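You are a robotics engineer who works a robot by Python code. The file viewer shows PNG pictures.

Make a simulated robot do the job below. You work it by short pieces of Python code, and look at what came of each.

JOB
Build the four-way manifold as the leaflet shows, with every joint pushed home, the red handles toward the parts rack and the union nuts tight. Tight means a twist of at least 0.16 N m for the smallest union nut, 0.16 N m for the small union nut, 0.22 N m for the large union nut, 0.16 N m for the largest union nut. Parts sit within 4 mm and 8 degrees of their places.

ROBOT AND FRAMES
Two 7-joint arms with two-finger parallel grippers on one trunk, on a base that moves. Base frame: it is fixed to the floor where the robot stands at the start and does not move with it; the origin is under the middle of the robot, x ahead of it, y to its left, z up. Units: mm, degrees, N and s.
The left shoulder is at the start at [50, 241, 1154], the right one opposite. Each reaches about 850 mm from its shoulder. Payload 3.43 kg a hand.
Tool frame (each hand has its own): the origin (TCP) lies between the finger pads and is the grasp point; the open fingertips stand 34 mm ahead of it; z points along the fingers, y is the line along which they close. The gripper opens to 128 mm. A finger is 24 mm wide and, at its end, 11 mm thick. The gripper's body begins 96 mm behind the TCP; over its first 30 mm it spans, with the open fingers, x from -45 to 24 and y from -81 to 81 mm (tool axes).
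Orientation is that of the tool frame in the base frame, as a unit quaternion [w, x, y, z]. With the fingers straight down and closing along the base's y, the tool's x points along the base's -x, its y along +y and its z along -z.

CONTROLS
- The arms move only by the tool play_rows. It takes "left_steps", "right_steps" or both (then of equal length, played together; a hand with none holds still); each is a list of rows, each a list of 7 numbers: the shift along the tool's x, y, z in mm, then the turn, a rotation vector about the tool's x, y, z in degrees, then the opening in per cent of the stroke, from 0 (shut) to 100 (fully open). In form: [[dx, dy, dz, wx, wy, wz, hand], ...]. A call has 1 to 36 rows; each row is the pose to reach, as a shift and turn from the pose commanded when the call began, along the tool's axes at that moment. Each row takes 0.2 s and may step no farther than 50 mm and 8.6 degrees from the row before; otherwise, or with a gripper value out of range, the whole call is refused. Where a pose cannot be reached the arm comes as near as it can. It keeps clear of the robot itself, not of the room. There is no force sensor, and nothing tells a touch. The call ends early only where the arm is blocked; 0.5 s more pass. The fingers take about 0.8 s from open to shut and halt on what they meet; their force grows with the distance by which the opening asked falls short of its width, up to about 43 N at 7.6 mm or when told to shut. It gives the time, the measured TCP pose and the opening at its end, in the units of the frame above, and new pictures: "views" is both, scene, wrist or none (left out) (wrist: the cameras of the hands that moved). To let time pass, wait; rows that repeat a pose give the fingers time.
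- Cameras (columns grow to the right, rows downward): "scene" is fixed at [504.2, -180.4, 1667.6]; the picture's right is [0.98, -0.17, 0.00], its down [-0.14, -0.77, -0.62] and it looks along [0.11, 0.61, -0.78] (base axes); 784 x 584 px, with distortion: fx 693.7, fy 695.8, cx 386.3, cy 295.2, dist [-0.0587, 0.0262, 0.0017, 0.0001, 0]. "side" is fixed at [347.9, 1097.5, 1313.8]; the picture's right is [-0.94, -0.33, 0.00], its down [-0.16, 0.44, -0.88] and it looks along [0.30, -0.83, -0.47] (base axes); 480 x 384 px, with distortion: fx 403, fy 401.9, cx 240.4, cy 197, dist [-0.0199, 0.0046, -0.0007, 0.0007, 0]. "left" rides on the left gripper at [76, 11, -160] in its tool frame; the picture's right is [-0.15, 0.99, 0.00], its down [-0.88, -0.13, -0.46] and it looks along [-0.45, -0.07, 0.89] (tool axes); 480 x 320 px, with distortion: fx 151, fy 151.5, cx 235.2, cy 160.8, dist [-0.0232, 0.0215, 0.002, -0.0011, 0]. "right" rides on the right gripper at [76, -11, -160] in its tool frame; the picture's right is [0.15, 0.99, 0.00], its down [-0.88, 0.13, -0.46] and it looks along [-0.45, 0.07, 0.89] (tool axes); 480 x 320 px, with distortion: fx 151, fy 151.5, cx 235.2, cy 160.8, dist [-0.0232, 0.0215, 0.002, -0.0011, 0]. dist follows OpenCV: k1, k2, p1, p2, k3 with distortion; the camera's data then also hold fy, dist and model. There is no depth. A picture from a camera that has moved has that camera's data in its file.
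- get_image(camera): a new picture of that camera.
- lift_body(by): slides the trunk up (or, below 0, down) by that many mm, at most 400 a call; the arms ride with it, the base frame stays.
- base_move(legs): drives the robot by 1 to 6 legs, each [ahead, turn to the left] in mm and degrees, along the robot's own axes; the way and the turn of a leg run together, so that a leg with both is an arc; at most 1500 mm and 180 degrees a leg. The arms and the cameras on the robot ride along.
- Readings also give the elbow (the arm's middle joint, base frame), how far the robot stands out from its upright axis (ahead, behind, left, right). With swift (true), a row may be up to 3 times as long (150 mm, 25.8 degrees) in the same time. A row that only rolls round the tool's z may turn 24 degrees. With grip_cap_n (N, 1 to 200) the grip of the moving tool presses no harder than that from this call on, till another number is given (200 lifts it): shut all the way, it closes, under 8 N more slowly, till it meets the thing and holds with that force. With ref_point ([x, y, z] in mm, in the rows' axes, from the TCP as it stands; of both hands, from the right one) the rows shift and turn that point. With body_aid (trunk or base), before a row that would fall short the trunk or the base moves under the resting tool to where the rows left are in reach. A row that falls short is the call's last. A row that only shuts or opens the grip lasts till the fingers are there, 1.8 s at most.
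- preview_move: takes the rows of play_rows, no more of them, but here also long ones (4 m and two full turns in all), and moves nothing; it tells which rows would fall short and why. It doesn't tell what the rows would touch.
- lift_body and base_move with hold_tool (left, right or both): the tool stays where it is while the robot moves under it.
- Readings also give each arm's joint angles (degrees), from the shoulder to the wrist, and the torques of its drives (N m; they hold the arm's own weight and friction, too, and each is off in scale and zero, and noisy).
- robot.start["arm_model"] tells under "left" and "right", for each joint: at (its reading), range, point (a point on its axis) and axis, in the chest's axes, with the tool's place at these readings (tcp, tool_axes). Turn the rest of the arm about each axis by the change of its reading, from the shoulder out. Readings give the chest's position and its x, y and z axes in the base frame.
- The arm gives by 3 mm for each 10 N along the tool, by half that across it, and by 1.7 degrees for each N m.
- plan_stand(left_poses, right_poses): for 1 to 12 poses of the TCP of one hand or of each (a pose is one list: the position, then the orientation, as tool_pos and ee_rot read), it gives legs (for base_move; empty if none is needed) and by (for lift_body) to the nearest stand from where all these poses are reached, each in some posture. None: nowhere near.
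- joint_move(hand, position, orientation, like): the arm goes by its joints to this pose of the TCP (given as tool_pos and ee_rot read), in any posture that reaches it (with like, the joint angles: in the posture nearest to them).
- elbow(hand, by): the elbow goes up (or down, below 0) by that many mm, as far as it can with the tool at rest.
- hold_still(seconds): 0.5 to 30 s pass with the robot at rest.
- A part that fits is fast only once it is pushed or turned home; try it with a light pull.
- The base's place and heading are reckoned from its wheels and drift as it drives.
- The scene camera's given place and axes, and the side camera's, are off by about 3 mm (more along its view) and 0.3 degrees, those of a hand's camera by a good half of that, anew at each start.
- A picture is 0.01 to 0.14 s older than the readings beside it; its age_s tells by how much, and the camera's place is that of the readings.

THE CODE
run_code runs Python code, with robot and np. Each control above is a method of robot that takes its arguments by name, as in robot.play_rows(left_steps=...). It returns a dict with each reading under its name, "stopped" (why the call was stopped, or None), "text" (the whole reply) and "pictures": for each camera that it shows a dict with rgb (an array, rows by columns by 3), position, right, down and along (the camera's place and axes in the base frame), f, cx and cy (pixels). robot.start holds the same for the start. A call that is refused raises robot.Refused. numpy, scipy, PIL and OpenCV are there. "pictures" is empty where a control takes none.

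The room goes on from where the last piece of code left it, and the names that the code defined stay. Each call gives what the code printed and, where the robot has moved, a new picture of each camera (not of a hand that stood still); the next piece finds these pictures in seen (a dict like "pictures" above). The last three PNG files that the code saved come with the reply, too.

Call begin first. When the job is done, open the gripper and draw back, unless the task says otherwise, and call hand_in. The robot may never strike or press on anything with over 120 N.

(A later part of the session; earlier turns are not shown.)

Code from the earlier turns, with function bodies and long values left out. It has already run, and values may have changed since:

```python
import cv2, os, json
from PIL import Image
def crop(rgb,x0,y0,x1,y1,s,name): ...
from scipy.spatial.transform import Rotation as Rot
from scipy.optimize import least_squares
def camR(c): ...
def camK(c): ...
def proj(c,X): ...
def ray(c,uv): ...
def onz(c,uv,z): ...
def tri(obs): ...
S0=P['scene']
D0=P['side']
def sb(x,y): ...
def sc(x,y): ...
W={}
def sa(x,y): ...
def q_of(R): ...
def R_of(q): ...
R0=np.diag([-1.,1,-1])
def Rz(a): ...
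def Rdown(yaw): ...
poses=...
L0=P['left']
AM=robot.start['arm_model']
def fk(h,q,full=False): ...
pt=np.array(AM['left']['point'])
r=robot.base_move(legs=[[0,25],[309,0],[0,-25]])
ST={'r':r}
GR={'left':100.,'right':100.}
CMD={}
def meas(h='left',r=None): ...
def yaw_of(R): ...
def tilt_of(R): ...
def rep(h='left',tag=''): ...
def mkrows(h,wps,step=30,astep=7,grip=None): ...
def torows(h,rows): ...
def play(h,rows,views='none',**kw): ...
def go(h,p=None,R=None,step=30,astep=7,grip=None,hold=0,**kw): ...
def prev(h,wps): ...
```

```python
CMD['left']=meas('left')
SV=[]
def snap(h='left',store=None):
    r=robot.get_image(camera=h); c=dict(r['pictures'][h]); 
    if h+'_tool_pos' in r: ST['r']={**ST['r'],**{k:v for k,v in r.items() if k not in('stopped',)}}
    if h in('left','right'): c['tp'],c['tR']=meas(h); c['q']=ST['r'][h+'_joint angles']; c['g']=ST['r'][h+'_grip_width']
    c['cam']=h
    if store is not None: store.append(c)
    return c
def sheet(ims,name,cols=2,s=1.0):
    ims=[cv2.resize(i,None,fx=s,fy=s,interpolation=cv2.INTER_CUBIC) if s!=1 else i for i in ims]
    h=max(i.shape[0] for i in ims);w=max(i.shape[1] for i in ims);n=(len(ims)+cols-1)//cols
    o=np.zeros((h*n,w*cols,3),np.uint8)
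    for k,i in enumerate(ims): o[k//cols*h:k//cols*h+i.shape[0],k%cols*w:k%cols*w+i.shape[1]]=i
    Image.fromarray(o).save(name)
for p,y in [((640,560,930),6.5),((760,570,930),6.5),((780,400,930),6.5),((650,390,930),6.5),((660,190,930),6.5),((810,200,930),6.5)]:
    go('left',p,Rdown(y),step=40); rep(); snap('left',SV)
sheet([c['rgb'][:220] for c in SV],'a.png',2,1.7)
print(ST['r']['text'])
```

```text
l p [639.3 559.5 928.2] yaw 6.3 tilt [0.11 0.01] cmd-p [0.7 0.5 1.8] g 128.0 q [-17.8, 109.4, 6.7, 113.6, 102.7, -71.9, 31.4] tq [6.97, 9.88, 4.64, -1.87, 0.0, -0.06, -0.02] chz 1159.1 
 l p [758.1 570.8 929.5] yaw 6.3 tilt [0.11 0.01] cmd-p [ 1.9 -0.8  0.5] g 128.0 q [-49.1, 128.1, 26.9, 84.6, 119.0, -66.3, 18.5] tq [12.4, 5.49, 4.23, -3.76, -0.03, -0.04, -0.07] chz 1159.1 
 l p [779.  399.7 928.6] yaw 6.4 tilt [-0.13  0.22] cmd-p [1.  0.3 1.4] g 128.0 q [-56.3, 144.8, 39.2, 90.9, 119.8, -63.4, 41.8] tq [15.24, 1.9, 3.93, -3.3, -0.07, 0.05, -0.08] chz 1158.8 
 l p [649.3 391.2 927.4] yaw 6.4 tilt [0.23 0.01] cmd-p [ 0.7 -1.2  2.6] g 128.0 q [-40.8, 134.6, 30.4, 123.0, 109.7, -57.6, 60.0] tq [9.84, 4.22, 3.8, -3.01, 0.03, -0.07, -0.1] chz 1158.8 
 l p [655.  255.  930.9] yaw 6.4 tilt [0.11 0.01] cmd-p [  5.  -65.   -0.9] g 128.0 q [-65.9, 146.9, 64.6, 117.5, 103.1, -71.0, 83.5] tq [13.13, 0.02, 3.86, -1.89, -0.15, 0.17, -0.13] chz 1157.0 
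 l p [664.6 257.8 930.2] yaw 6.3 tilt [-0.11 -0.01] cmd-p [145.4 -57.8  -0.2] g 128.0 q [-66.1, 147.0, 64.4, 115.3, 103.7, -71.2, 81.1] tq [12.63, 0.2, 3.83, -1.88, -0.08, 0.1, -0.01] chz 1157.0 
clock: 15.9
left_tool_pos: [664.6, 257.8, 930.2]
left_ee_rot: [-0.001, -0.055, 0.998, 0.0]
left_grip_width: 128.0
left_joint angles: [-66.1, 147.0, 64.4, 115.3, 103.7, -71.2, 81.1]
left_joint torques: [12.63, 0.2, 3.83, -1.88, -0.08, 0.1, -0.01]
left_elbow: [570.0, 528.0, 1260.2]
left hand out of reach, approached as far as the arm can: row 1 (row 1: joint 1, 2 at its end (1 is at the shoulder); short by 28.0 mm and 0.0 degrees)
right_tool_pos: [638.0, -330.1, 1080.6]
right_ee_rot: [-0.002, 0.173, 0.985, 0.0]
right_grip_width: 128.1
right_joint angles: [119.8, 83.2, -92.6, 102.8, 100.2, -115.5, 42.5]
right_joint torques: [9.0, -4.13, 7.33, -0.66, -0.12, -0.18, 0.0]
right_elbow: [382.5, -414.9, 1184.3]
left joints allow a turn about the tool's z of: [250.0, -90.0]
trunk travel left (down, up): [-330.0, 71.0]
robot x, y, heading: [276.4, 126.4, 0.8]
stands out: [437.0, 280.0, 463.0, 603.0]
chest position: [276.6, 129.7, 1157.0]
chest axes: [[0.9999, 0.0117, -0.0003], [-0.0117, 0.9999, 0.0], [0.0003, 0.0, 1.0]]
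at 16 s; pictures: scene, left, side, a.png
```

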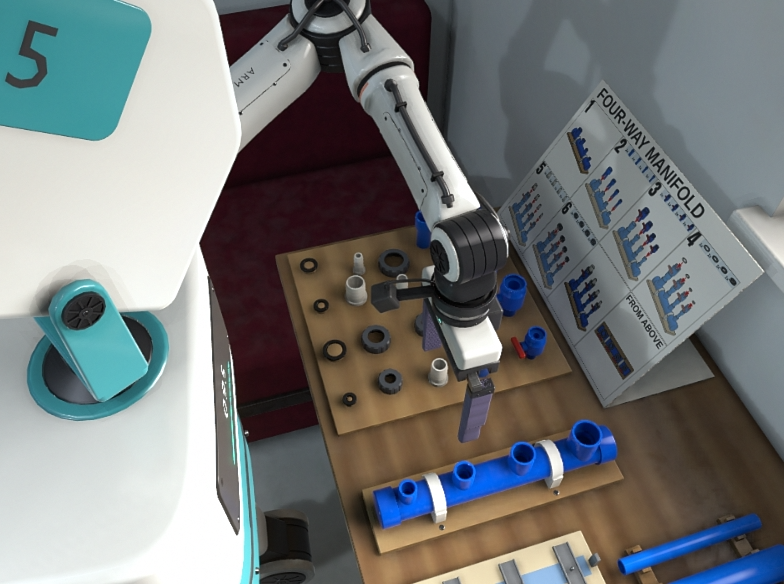

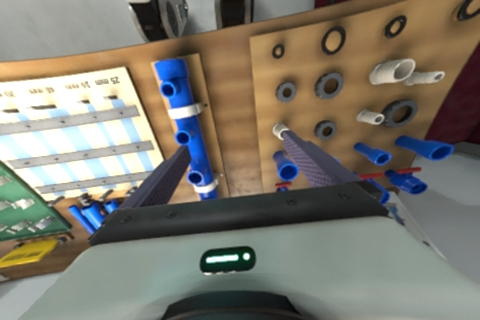

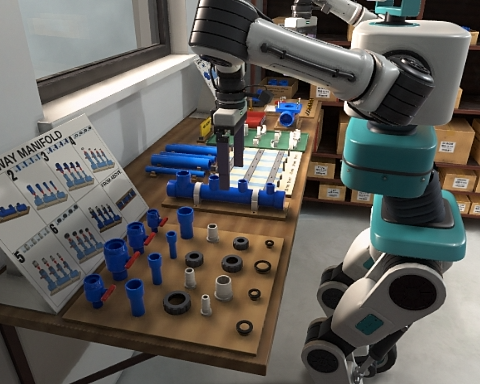

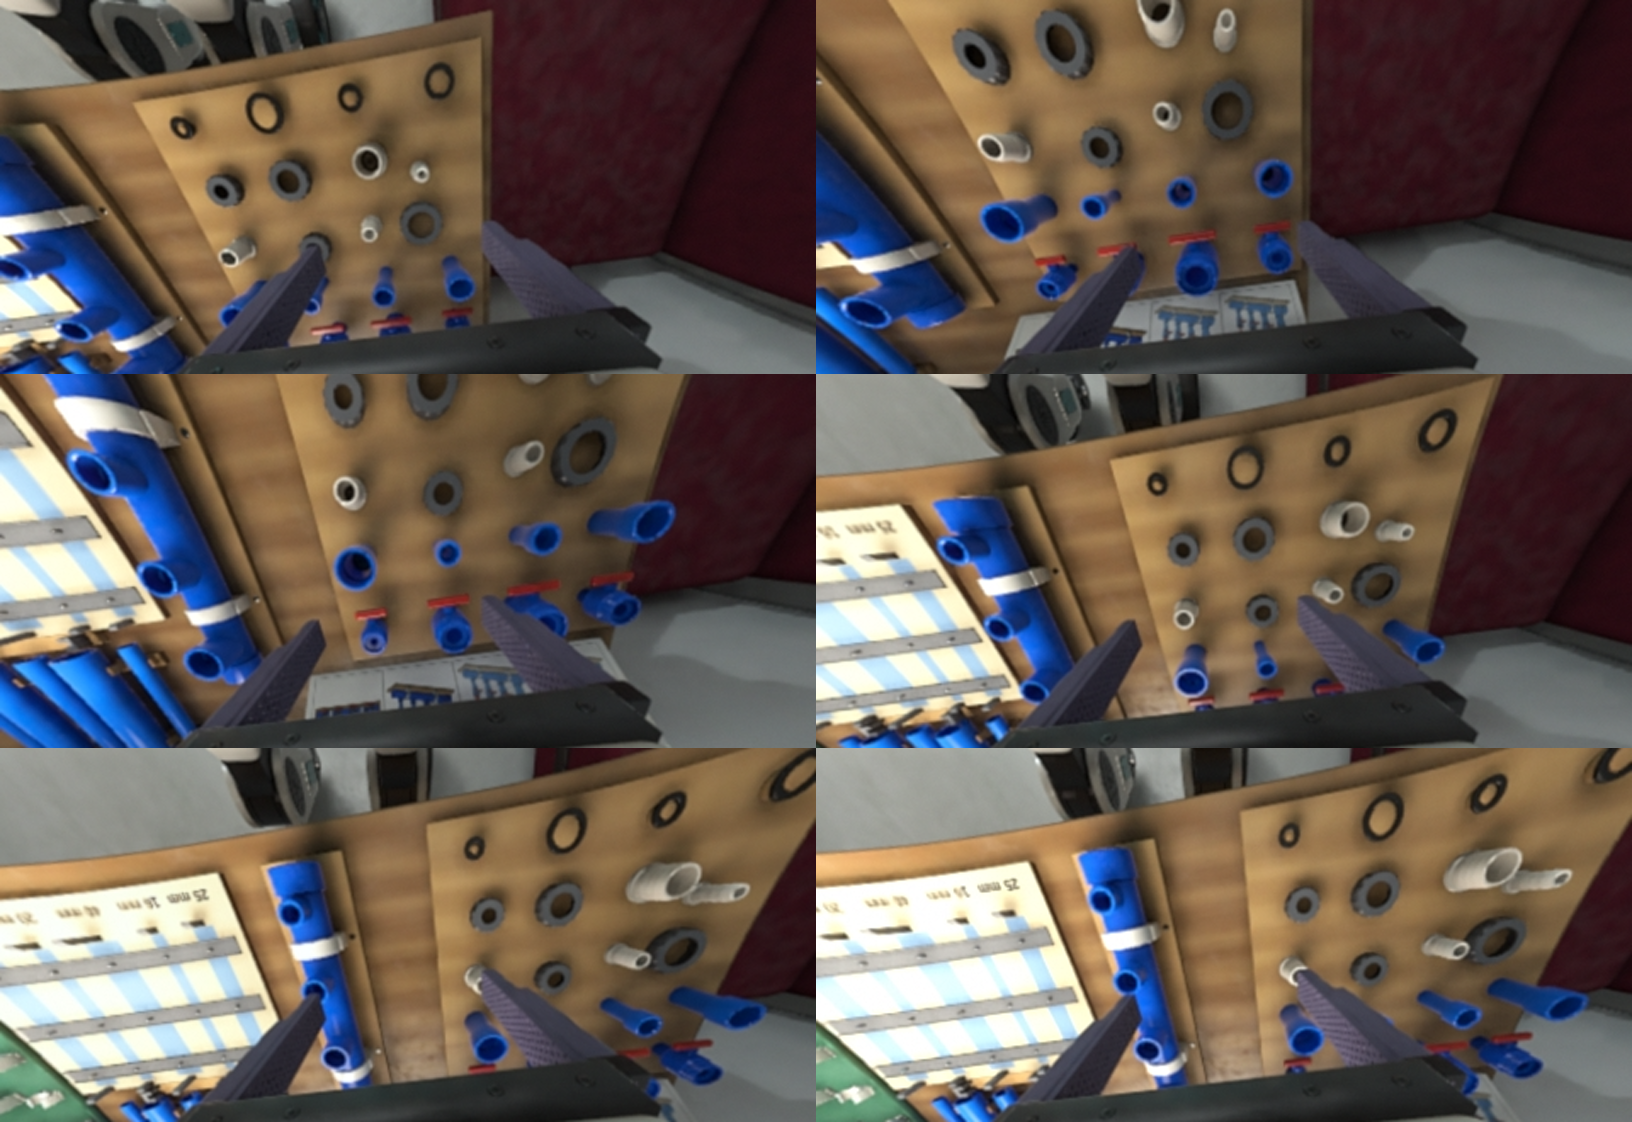

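```python
CMD['left']=meas('left')
def chest():
    r=ST['r']; return np.array(r['chest position']),np.array(r['chest axes']).T
def ik(h,p,R,q0,elz=None,dz=0):
    c,C=chest(); c=c+[0,0,dz]; pl=C.T@(np.array(p)-c); Rl=C.T@R
    lo,hi=np.array(AM[h]['range']).T
    def f(q):
        a,b,pp,_=fk(h,q,True)
        e=[*(a-pl),*(np.degrees(Rot.from_matrix(Rl.T@b).as_rotvec())*5)]
        e+=list((q-q0)*0.001)
        if elz is not None: e.append((pp[3][2]+c[2]-elz)*0.05)
        return e
    s=least_squares(f,np.clip(q0,lo+.1,hi-.1),bounds=(lo,hi)); a,b,pp,_=fk(h,s.x,True)
    return s.x,np.linalg.norm(s.fun[:6]),C@pp[3]+c
print(np.array(ST['r']['chest axes']), chest()[1]@fk('left',ST['r']['left_joint angles'])[0]+chest()[0],meas()[0])
q0=np.array([114,33,-116,115,103,-71,81.])
for p in poses+[[600,520,1080]+q_of(Rdown(6.5))]:
    q,e,el=ik('left',p[:3],R_of(p[3:]),q0,1230,40); print(p[:3],np.round(q),round(e,1),np.round(el))
```

```text
[[ 1.    0.01 -0.  ]
 [-0.01  1.    0.  ]
 [ 0.    0.    1.  ]] [665.12 257.57 929.98] [664.6 257.8 930.2]
[798, 637, 830] [ 100.   46. -147.   55.  130.  -57.   -1.] 0.0 [ 545.  589. 1220.]
[798, 637, 950] [ 103.   57. -116.   62.  103.  -81.    8.] 0.0 [ 501.  624. 1230.]
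[830, 370, 820] [  99.   23. -139.   69.  120.  -53.   38.] 0.0 [ 612.  482. 1230.]
[837, 189, 900] [  98.    6. -119.   60.  112.  -70.   54.] 0.0 [ 632.  388. 1230.]
[837, 189, 1040] [ 96.   9. -84.  59.  91. -99.  56.] 0.0 [ 631.  403. 1230.]
[837, 189, 960] [  97.    9. -103.   61.  102.  -83.  -33.] 0.0 [ 631.  405. 1230.]
[593, 161, 900] [  97.   16. -109.  118.   88.  -72.  107.] 0.0 [ 624.  445. 1230.]
[593, 161, 1040] [ 96.  19. -80. 117. 100. -98. 106.] 0.0 [ 621.  457. 1230.]
[593, 161, 960] [ 97.  19. -96. 120.  94. -83.  16.] 0.0 [ 620.  458. 1230.]
[512, 604, 805] [ 45. 102. -85. 121.  76. -52.  30.] 0.0 [ 290.  678. 1230.]
[543, 335, 805] [ 102.   41. -143.  135.   61.  -53.  105.] 0.0 [ 562.  568. 1230.]
[600, 520, 1080] [ 141.   84. -120.  121.  106. -106.   44.] 0.0 [ 359.  678. 1230.]
at 16 s; pictures: none, as the robot has not moved
```

```python
def play(h,rows,views='none',**kw):
    i=0
    while i<len(rows):
        n=min(36,len(rows)-i)
        for k in range(n):
            if Rot.from_matrix(CMD[h][1].T@rows[i+k][1]).magnitude()>np.radians(150): n=k+1;break
        ch=rows[i:i+n]; i+=n
        a={h+'_steps':torows(h,ch)}
        if views!='none' and i>=len(rows): a['views']=views
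        r=robot.play_rows(**a,**kw); ST['r']=r
        CMD[h]=(ch[-1][0].copy(),ch[-1][1].copy()); GR[h]=ch[-1][2]
        if r['stopped'] or 'out of reach' in r['text'] or 'short by' in r['text']:
            print('STOPPED',r['stopped']); print(r['text']); CMD[h]=meas(h); raise RuntimeError('stopped')
    return r
go('left',(620,480,1050),Rdown(6.5),step=40); rep()
ST['r']=robot.lift_body(by=35); CMD['left']=meas('left');CMD['right']=meas('right'); rep()
q,e,el=ik('left',(660,440,1060),Rdown(6.5),np.array([95,30,-95,100,95,-95,55.]),1200); print(q,e,el)
ST['r']=robot.joint_move(hand='left',position=[660,440,1060],orientation=q_of(Rdown(6.5)),like=[float(x) for x in q]); CMD['left']=meas('left'); rep(); print(ST['r']['text'])
```

```text
l p [ 618.9  477.4 1046.1] yaw 6.9 tilt [ 0.25 -0.33] cmd-p [1.1 2.6 3.9] g 128.0 q [-33.5, 106.2, 52.1, 120.7, 110.7, -97.2, 49.4] tq [7.95, 6.99, 4.17, -2.74, -0.02, 0.0, -0.12] chz 1158.5 
 l p [ 617.8  477.3 1082.3] yaw 6.8 tilt [ 0.25 -0.33] cmd-p [0. 0. 0.] g 128.0 q [-35.6, 105.8, 54.5, 120.7, 110.4, -97.9, 49.7] tq [8.2, 7.03, 4.25, -2.86, 0.05, -0.07, -0.1] chz 1192.0 
[  90.49   65.83  -70.23  115.72   99.26 -108.05   57.22] 1.280320937424111e-05 [ 464.74  647.43 1199.99]
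 l p [ 660.3  440.3 1060.2] yaw 6.3 tilt [0. 0.] cmd-p [0. 0. 0.] g 128.0 q [85.2, 65.5, -65.8, 116.1, 97.2, -108.5, 56.9] tq [9.97, 0.61, 4.28, -0.98, -0.04, 0.07, -0.09] chz 1201.8 
clock: 24.1
left_tool_pos: [660.3, 440.3, 1060.2]
left_ee_rot: [0.0, -0.055, 0.999, 0.0]
left_grip_width: 128.0
left_joint angles: [85.2, 65.5, -65.8, 116.1, 97.2, -108.5, 56.9]
left_joint torques: [9.97, 0.61, 4.28, -0.98, -0.04, 0.07, -0.09]
left_elbow: [467.8, 647.8, 1196.4]
right_tool_pos: [637.1, -330.2, 1115.1]
right_ee_rot: [-0.002, 0.173, 0.985, 0.0]
right_grip_width: 128.1
right_joint angles: [115.3, 83.9, -89.3, 103.7, 99.5, -114.6, 42.5]
right_joint torques: [9.67, -3.53, 7.45, -0.44, -0.15, -0.08, 0.02]
right_elbow: [378.9, -415.7, 1226.0]
trunk travel left (down, up): [-365.0, 36.0]
robot x, y, heading: [276.4, 126.4, 0.8]
stands out: [436.0, 280.0, 584.0, 604.0]
chest position: [275.8, 129.1, 1201.8]
chest axes: [[0.9999, 0.0117, 0.0001], [-0.0117, 0.9999, 0.0], [-0.0001, 0.0, 1.0]]
at 24 s; pictures: scene, right, left, side
```

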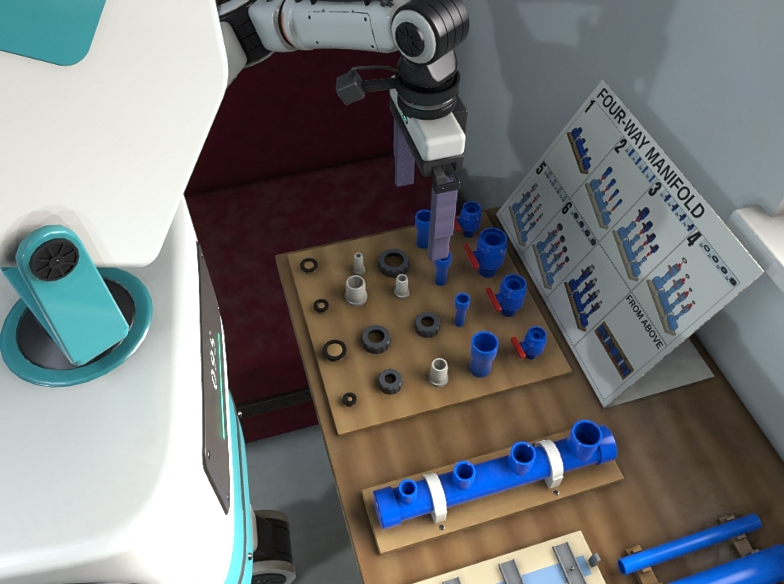

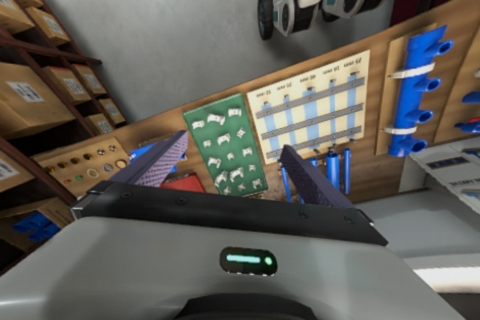

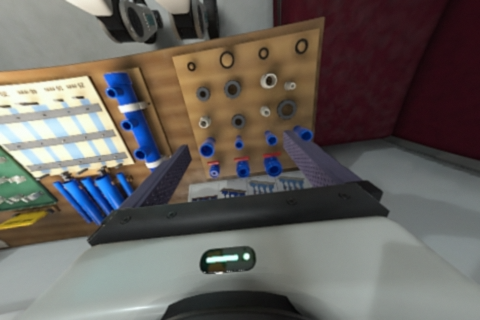

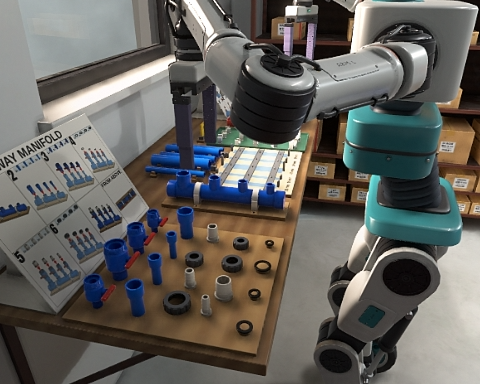

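```python
SV=[]
def goyaw(h,p,yaw,**kw):
    y0=YAW[h]; p0=CMD[h][0]; p=np.array(p,float); n=max(1,int(np.ceil(abs(yaw-y0)/90)))
    step=kw.pop('step',35);astep=kw.pop('astep',8);grip=kw.pop('grip',None);hold=kw.pop('hold',1)
    wps=[(p0+(p-p0)*i/n,Rdown(y0+(yaw-y0)*i/n)) for i in range(1,n+1)]
    rows=mkrows(h,wps,step,astep,grip); rows+=[rows[-1]]*hold
    r=play(h,rows,**kw); YAW[h]=yaw; return r
YAW={'left':6.3}
for p,y in [((700,260,960),6.5),((640,175,915),6.5),((760,185,915),6.5),((850,195,915),6.5),((800,170,915),-83.5),((640,150,915),-83.5),((620,170,915),-173.5),((760,180,915),-173.5)]:
    goyaw('left',p,y); rep(); snap('left',SV)
sheet([c['rgb'][:220] for c in SV],'a.png',2,1.7)
```

```text
l p [701.4 258.8 958.2] yaw 7.0 tilt [-0.24  0.21] cmd-p [-1.4  1.2  1.8] g 128.0 q [78.2, 33.9, -76.8, 107.0, 82.6, -99.3, 77.5] tq [13.82, 0.57, 4.91, 0.49, -0.09, 0.12, -0.09] chz 1201.3 
 l p [640.6 175.1 917. ] yaw 6.9 tilt [-0.13  0.22] cmd-p [-0.6 -0.1 -2. ] g 128.0 q [73.1, 21.7, -81.6, 111.3, 76.1, -97.6, 93.8] tq [12.59, -0.44, 4.82, 0.94, 0.07, 0.1, -0.12] chz 1201.3 
 l p [762.4 184.9 915.1] yaw 6.8 tilt [-0.11 -0.01] cmd-p [-2.4  0.1 -0.1] g 128.0 q [76.3, 17.1, -80.3, 84.1, 76.4, -94.1, 71.4] tq [15.77, 0.14, 4.65, 1.24, -0.09, 0.15, -0.05] chz 1202.5 
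 l p [851.3 196.4 914.6] yaw 6.8 tilt [-0.11 -0.01] cmd-p [-1.3 -1.4  0.4] g 128.0 q [79.0, 7.8, -78.9, 55.4, 75.7, -91.5, 52.4] tq [17.22, -0.34, 3.51, 1.13, -0.13, 0.14, -0.05] chz 1202.5 
 l p [801.  170.3 916. ] yaw -83.3 tilt [0.16 0.01] cmd-p [-1.  -0.3 -1. ] g 128.0 q [80.1, 11.3, -83.8, 71.2, 79.3, -90.7, -24.7] tq [16.44, -0.36, 4.48, 0.39, -0.06, -0.04, -0.05] chz 1201.1 
 l p [640.3 148.7 912.8] yaw -83.1 tilt [ 0.25 -0.07] cmd-p [-0.3  1.3  2.2] g 128.0 q [77.9, 17.4, -86.7, 108.3, 78.7, -93.2, 6.5] tq [13.07, -0.37, 4.89, 0.61, 0.05, -0.08, -0.15] chz 1198.8 
 l p [621.4 170.2 914.3] yaw -173.3 tilt [ 0.13 -0.34] cmd-p [-1.4 -0.2  0.7] g 128.0 q [81.9, 21.9, -91.2, 115.0, 81.2, -89.1, -80.7] tq [13.66, -0.09, 4.26, 0.4, -0.1, 0.11, -0.09] chz 1198.8 
 l p [760.1 178.4 918.1] yaw -173.1 tilt [ 0.13 -0.22] cmd-p [-0.1  1.6 -3.1] g 128.0 q [83.1, 17.1, -89.6, 84.0, 83.7, -87.5, -106.8] tq [16.45, 0.11, 4.68, 0.43, -0.23, 0.09, -0.04] chz 1202.9
at 39 s; pictures: scene, left, side, a.png
```

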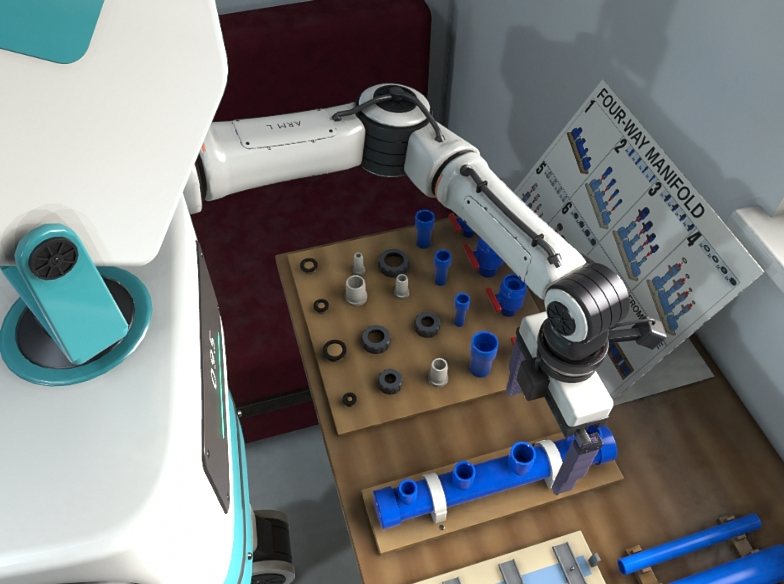

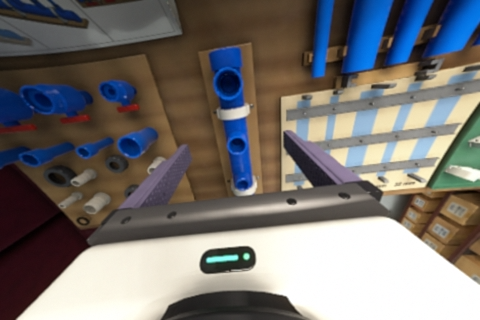

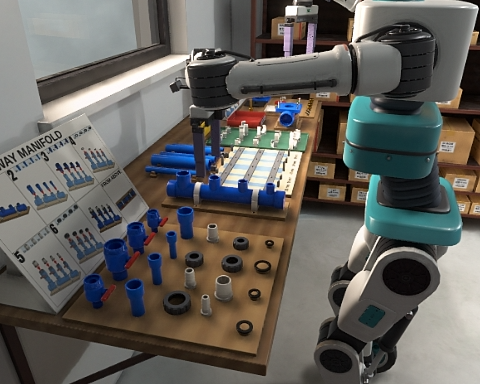

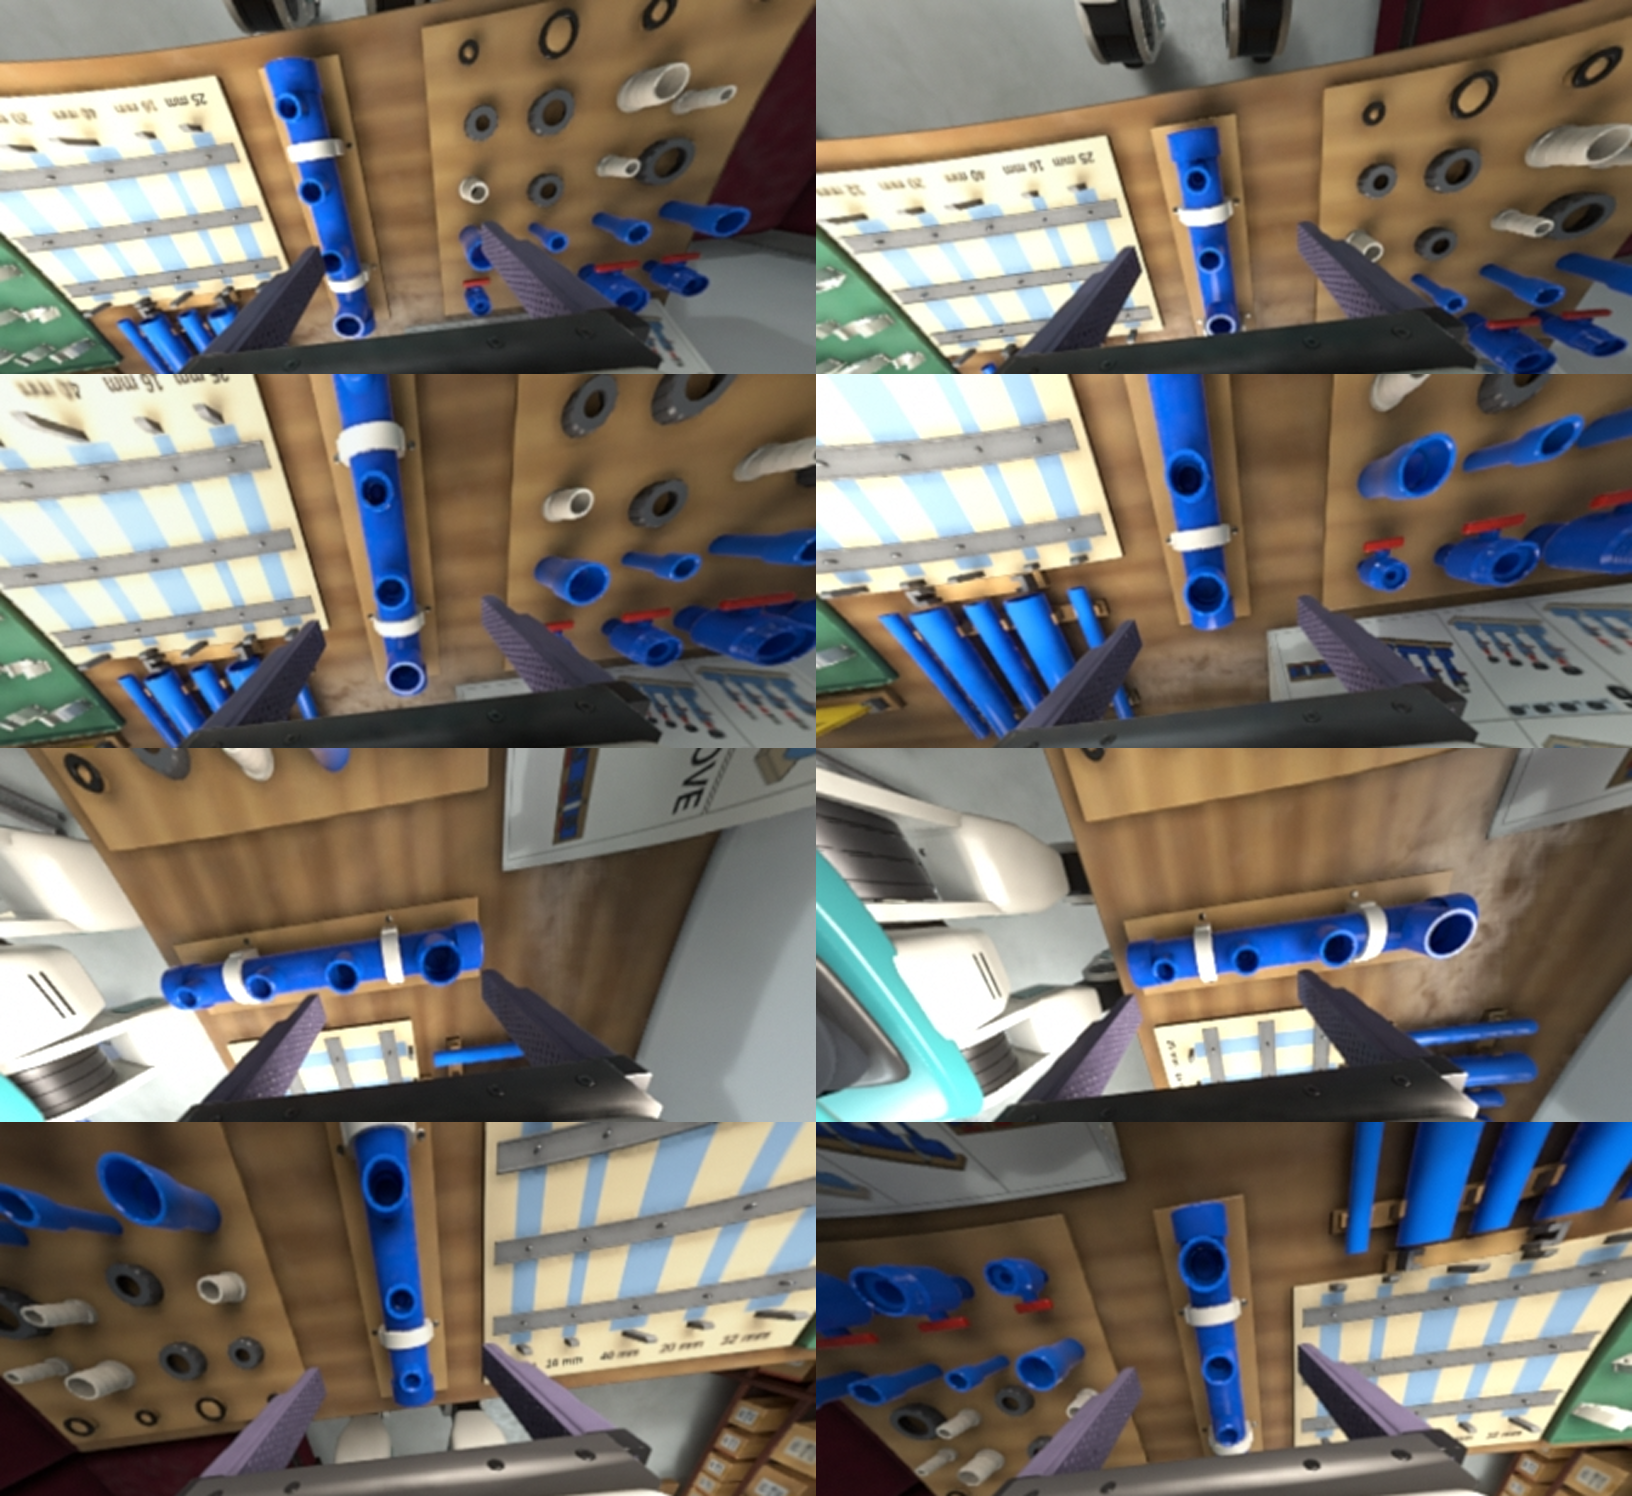

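```python
def zoom(c,X,half=30,s=8,marks=None,hy=None):
    uv=proj(c,X); hy=hy or half; x0=int(round(uv[0]))-half; y0=int(round(uv[1]))-hy
    M=np.array([[s,0,(-x0+.5)*s-.5],[0,s,(-y0+.5)*s-.5]],float)
    im=cv2.warpAffine(c['rgb'],M,(2*half*s,2*hy*s),flags=cv2.INTER_CUBIC)
    if marks is not None:
        for m in marks:
            col=(255,255,0)
            if isinstance(m,tuple): m,col=m
            m=np.asarray(m,float)
            if m.size==0: continue
            u=(proj(c,m) if m.shape[-1]==3 else m).reshape(-1,2)
            for a in u: cv2.circle(im,(int(round((a[0]*s+M[0,2])*16)),int(round((a[1]*s+M[1,2])*16))),16,col,-1,cv2.LINE_AA,4)
    return im
def gam(im,g=0.7): return (255*(im/255.)**g).astype(np.uint8)
sheet([gam(zoom(S0,W[k]-[0,0,25],32,6)) for k in ['val1','val2','val3','val4','ris1','ris2','ris3','ris4']]+[gam(zoom(S0,W[k]-[0,0,10],32,6)) for k in ['sock1','sock2','sock3','sock4']],'a.png',4)
sheet([gam(zoom(S0,W[k]-[0,0,15 if 'tail' in k else 4],20,10)) for k in ['tail1','tail2','tail3','tail4','nut1','nut2','nut3','nut4','seal1','seal2','seal3','seal4']],'b.png',4)
sheet([gam(zoom(D0,W[k]-[0,0,{'val':30,'tai':15}.get(k[:3],4)],25 if 'val' in k else 20,8 if 'val' in k else 10)) for k in ['val1','val2','val3','val4','tail1','tail2','tail3','tail4','nut1','nut2','nut3','nut4','seal1','seal2','seal3','seal4']],'c.png',4)
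```

```text
at 39 s; pictures: a.png, b.png, c.png
```

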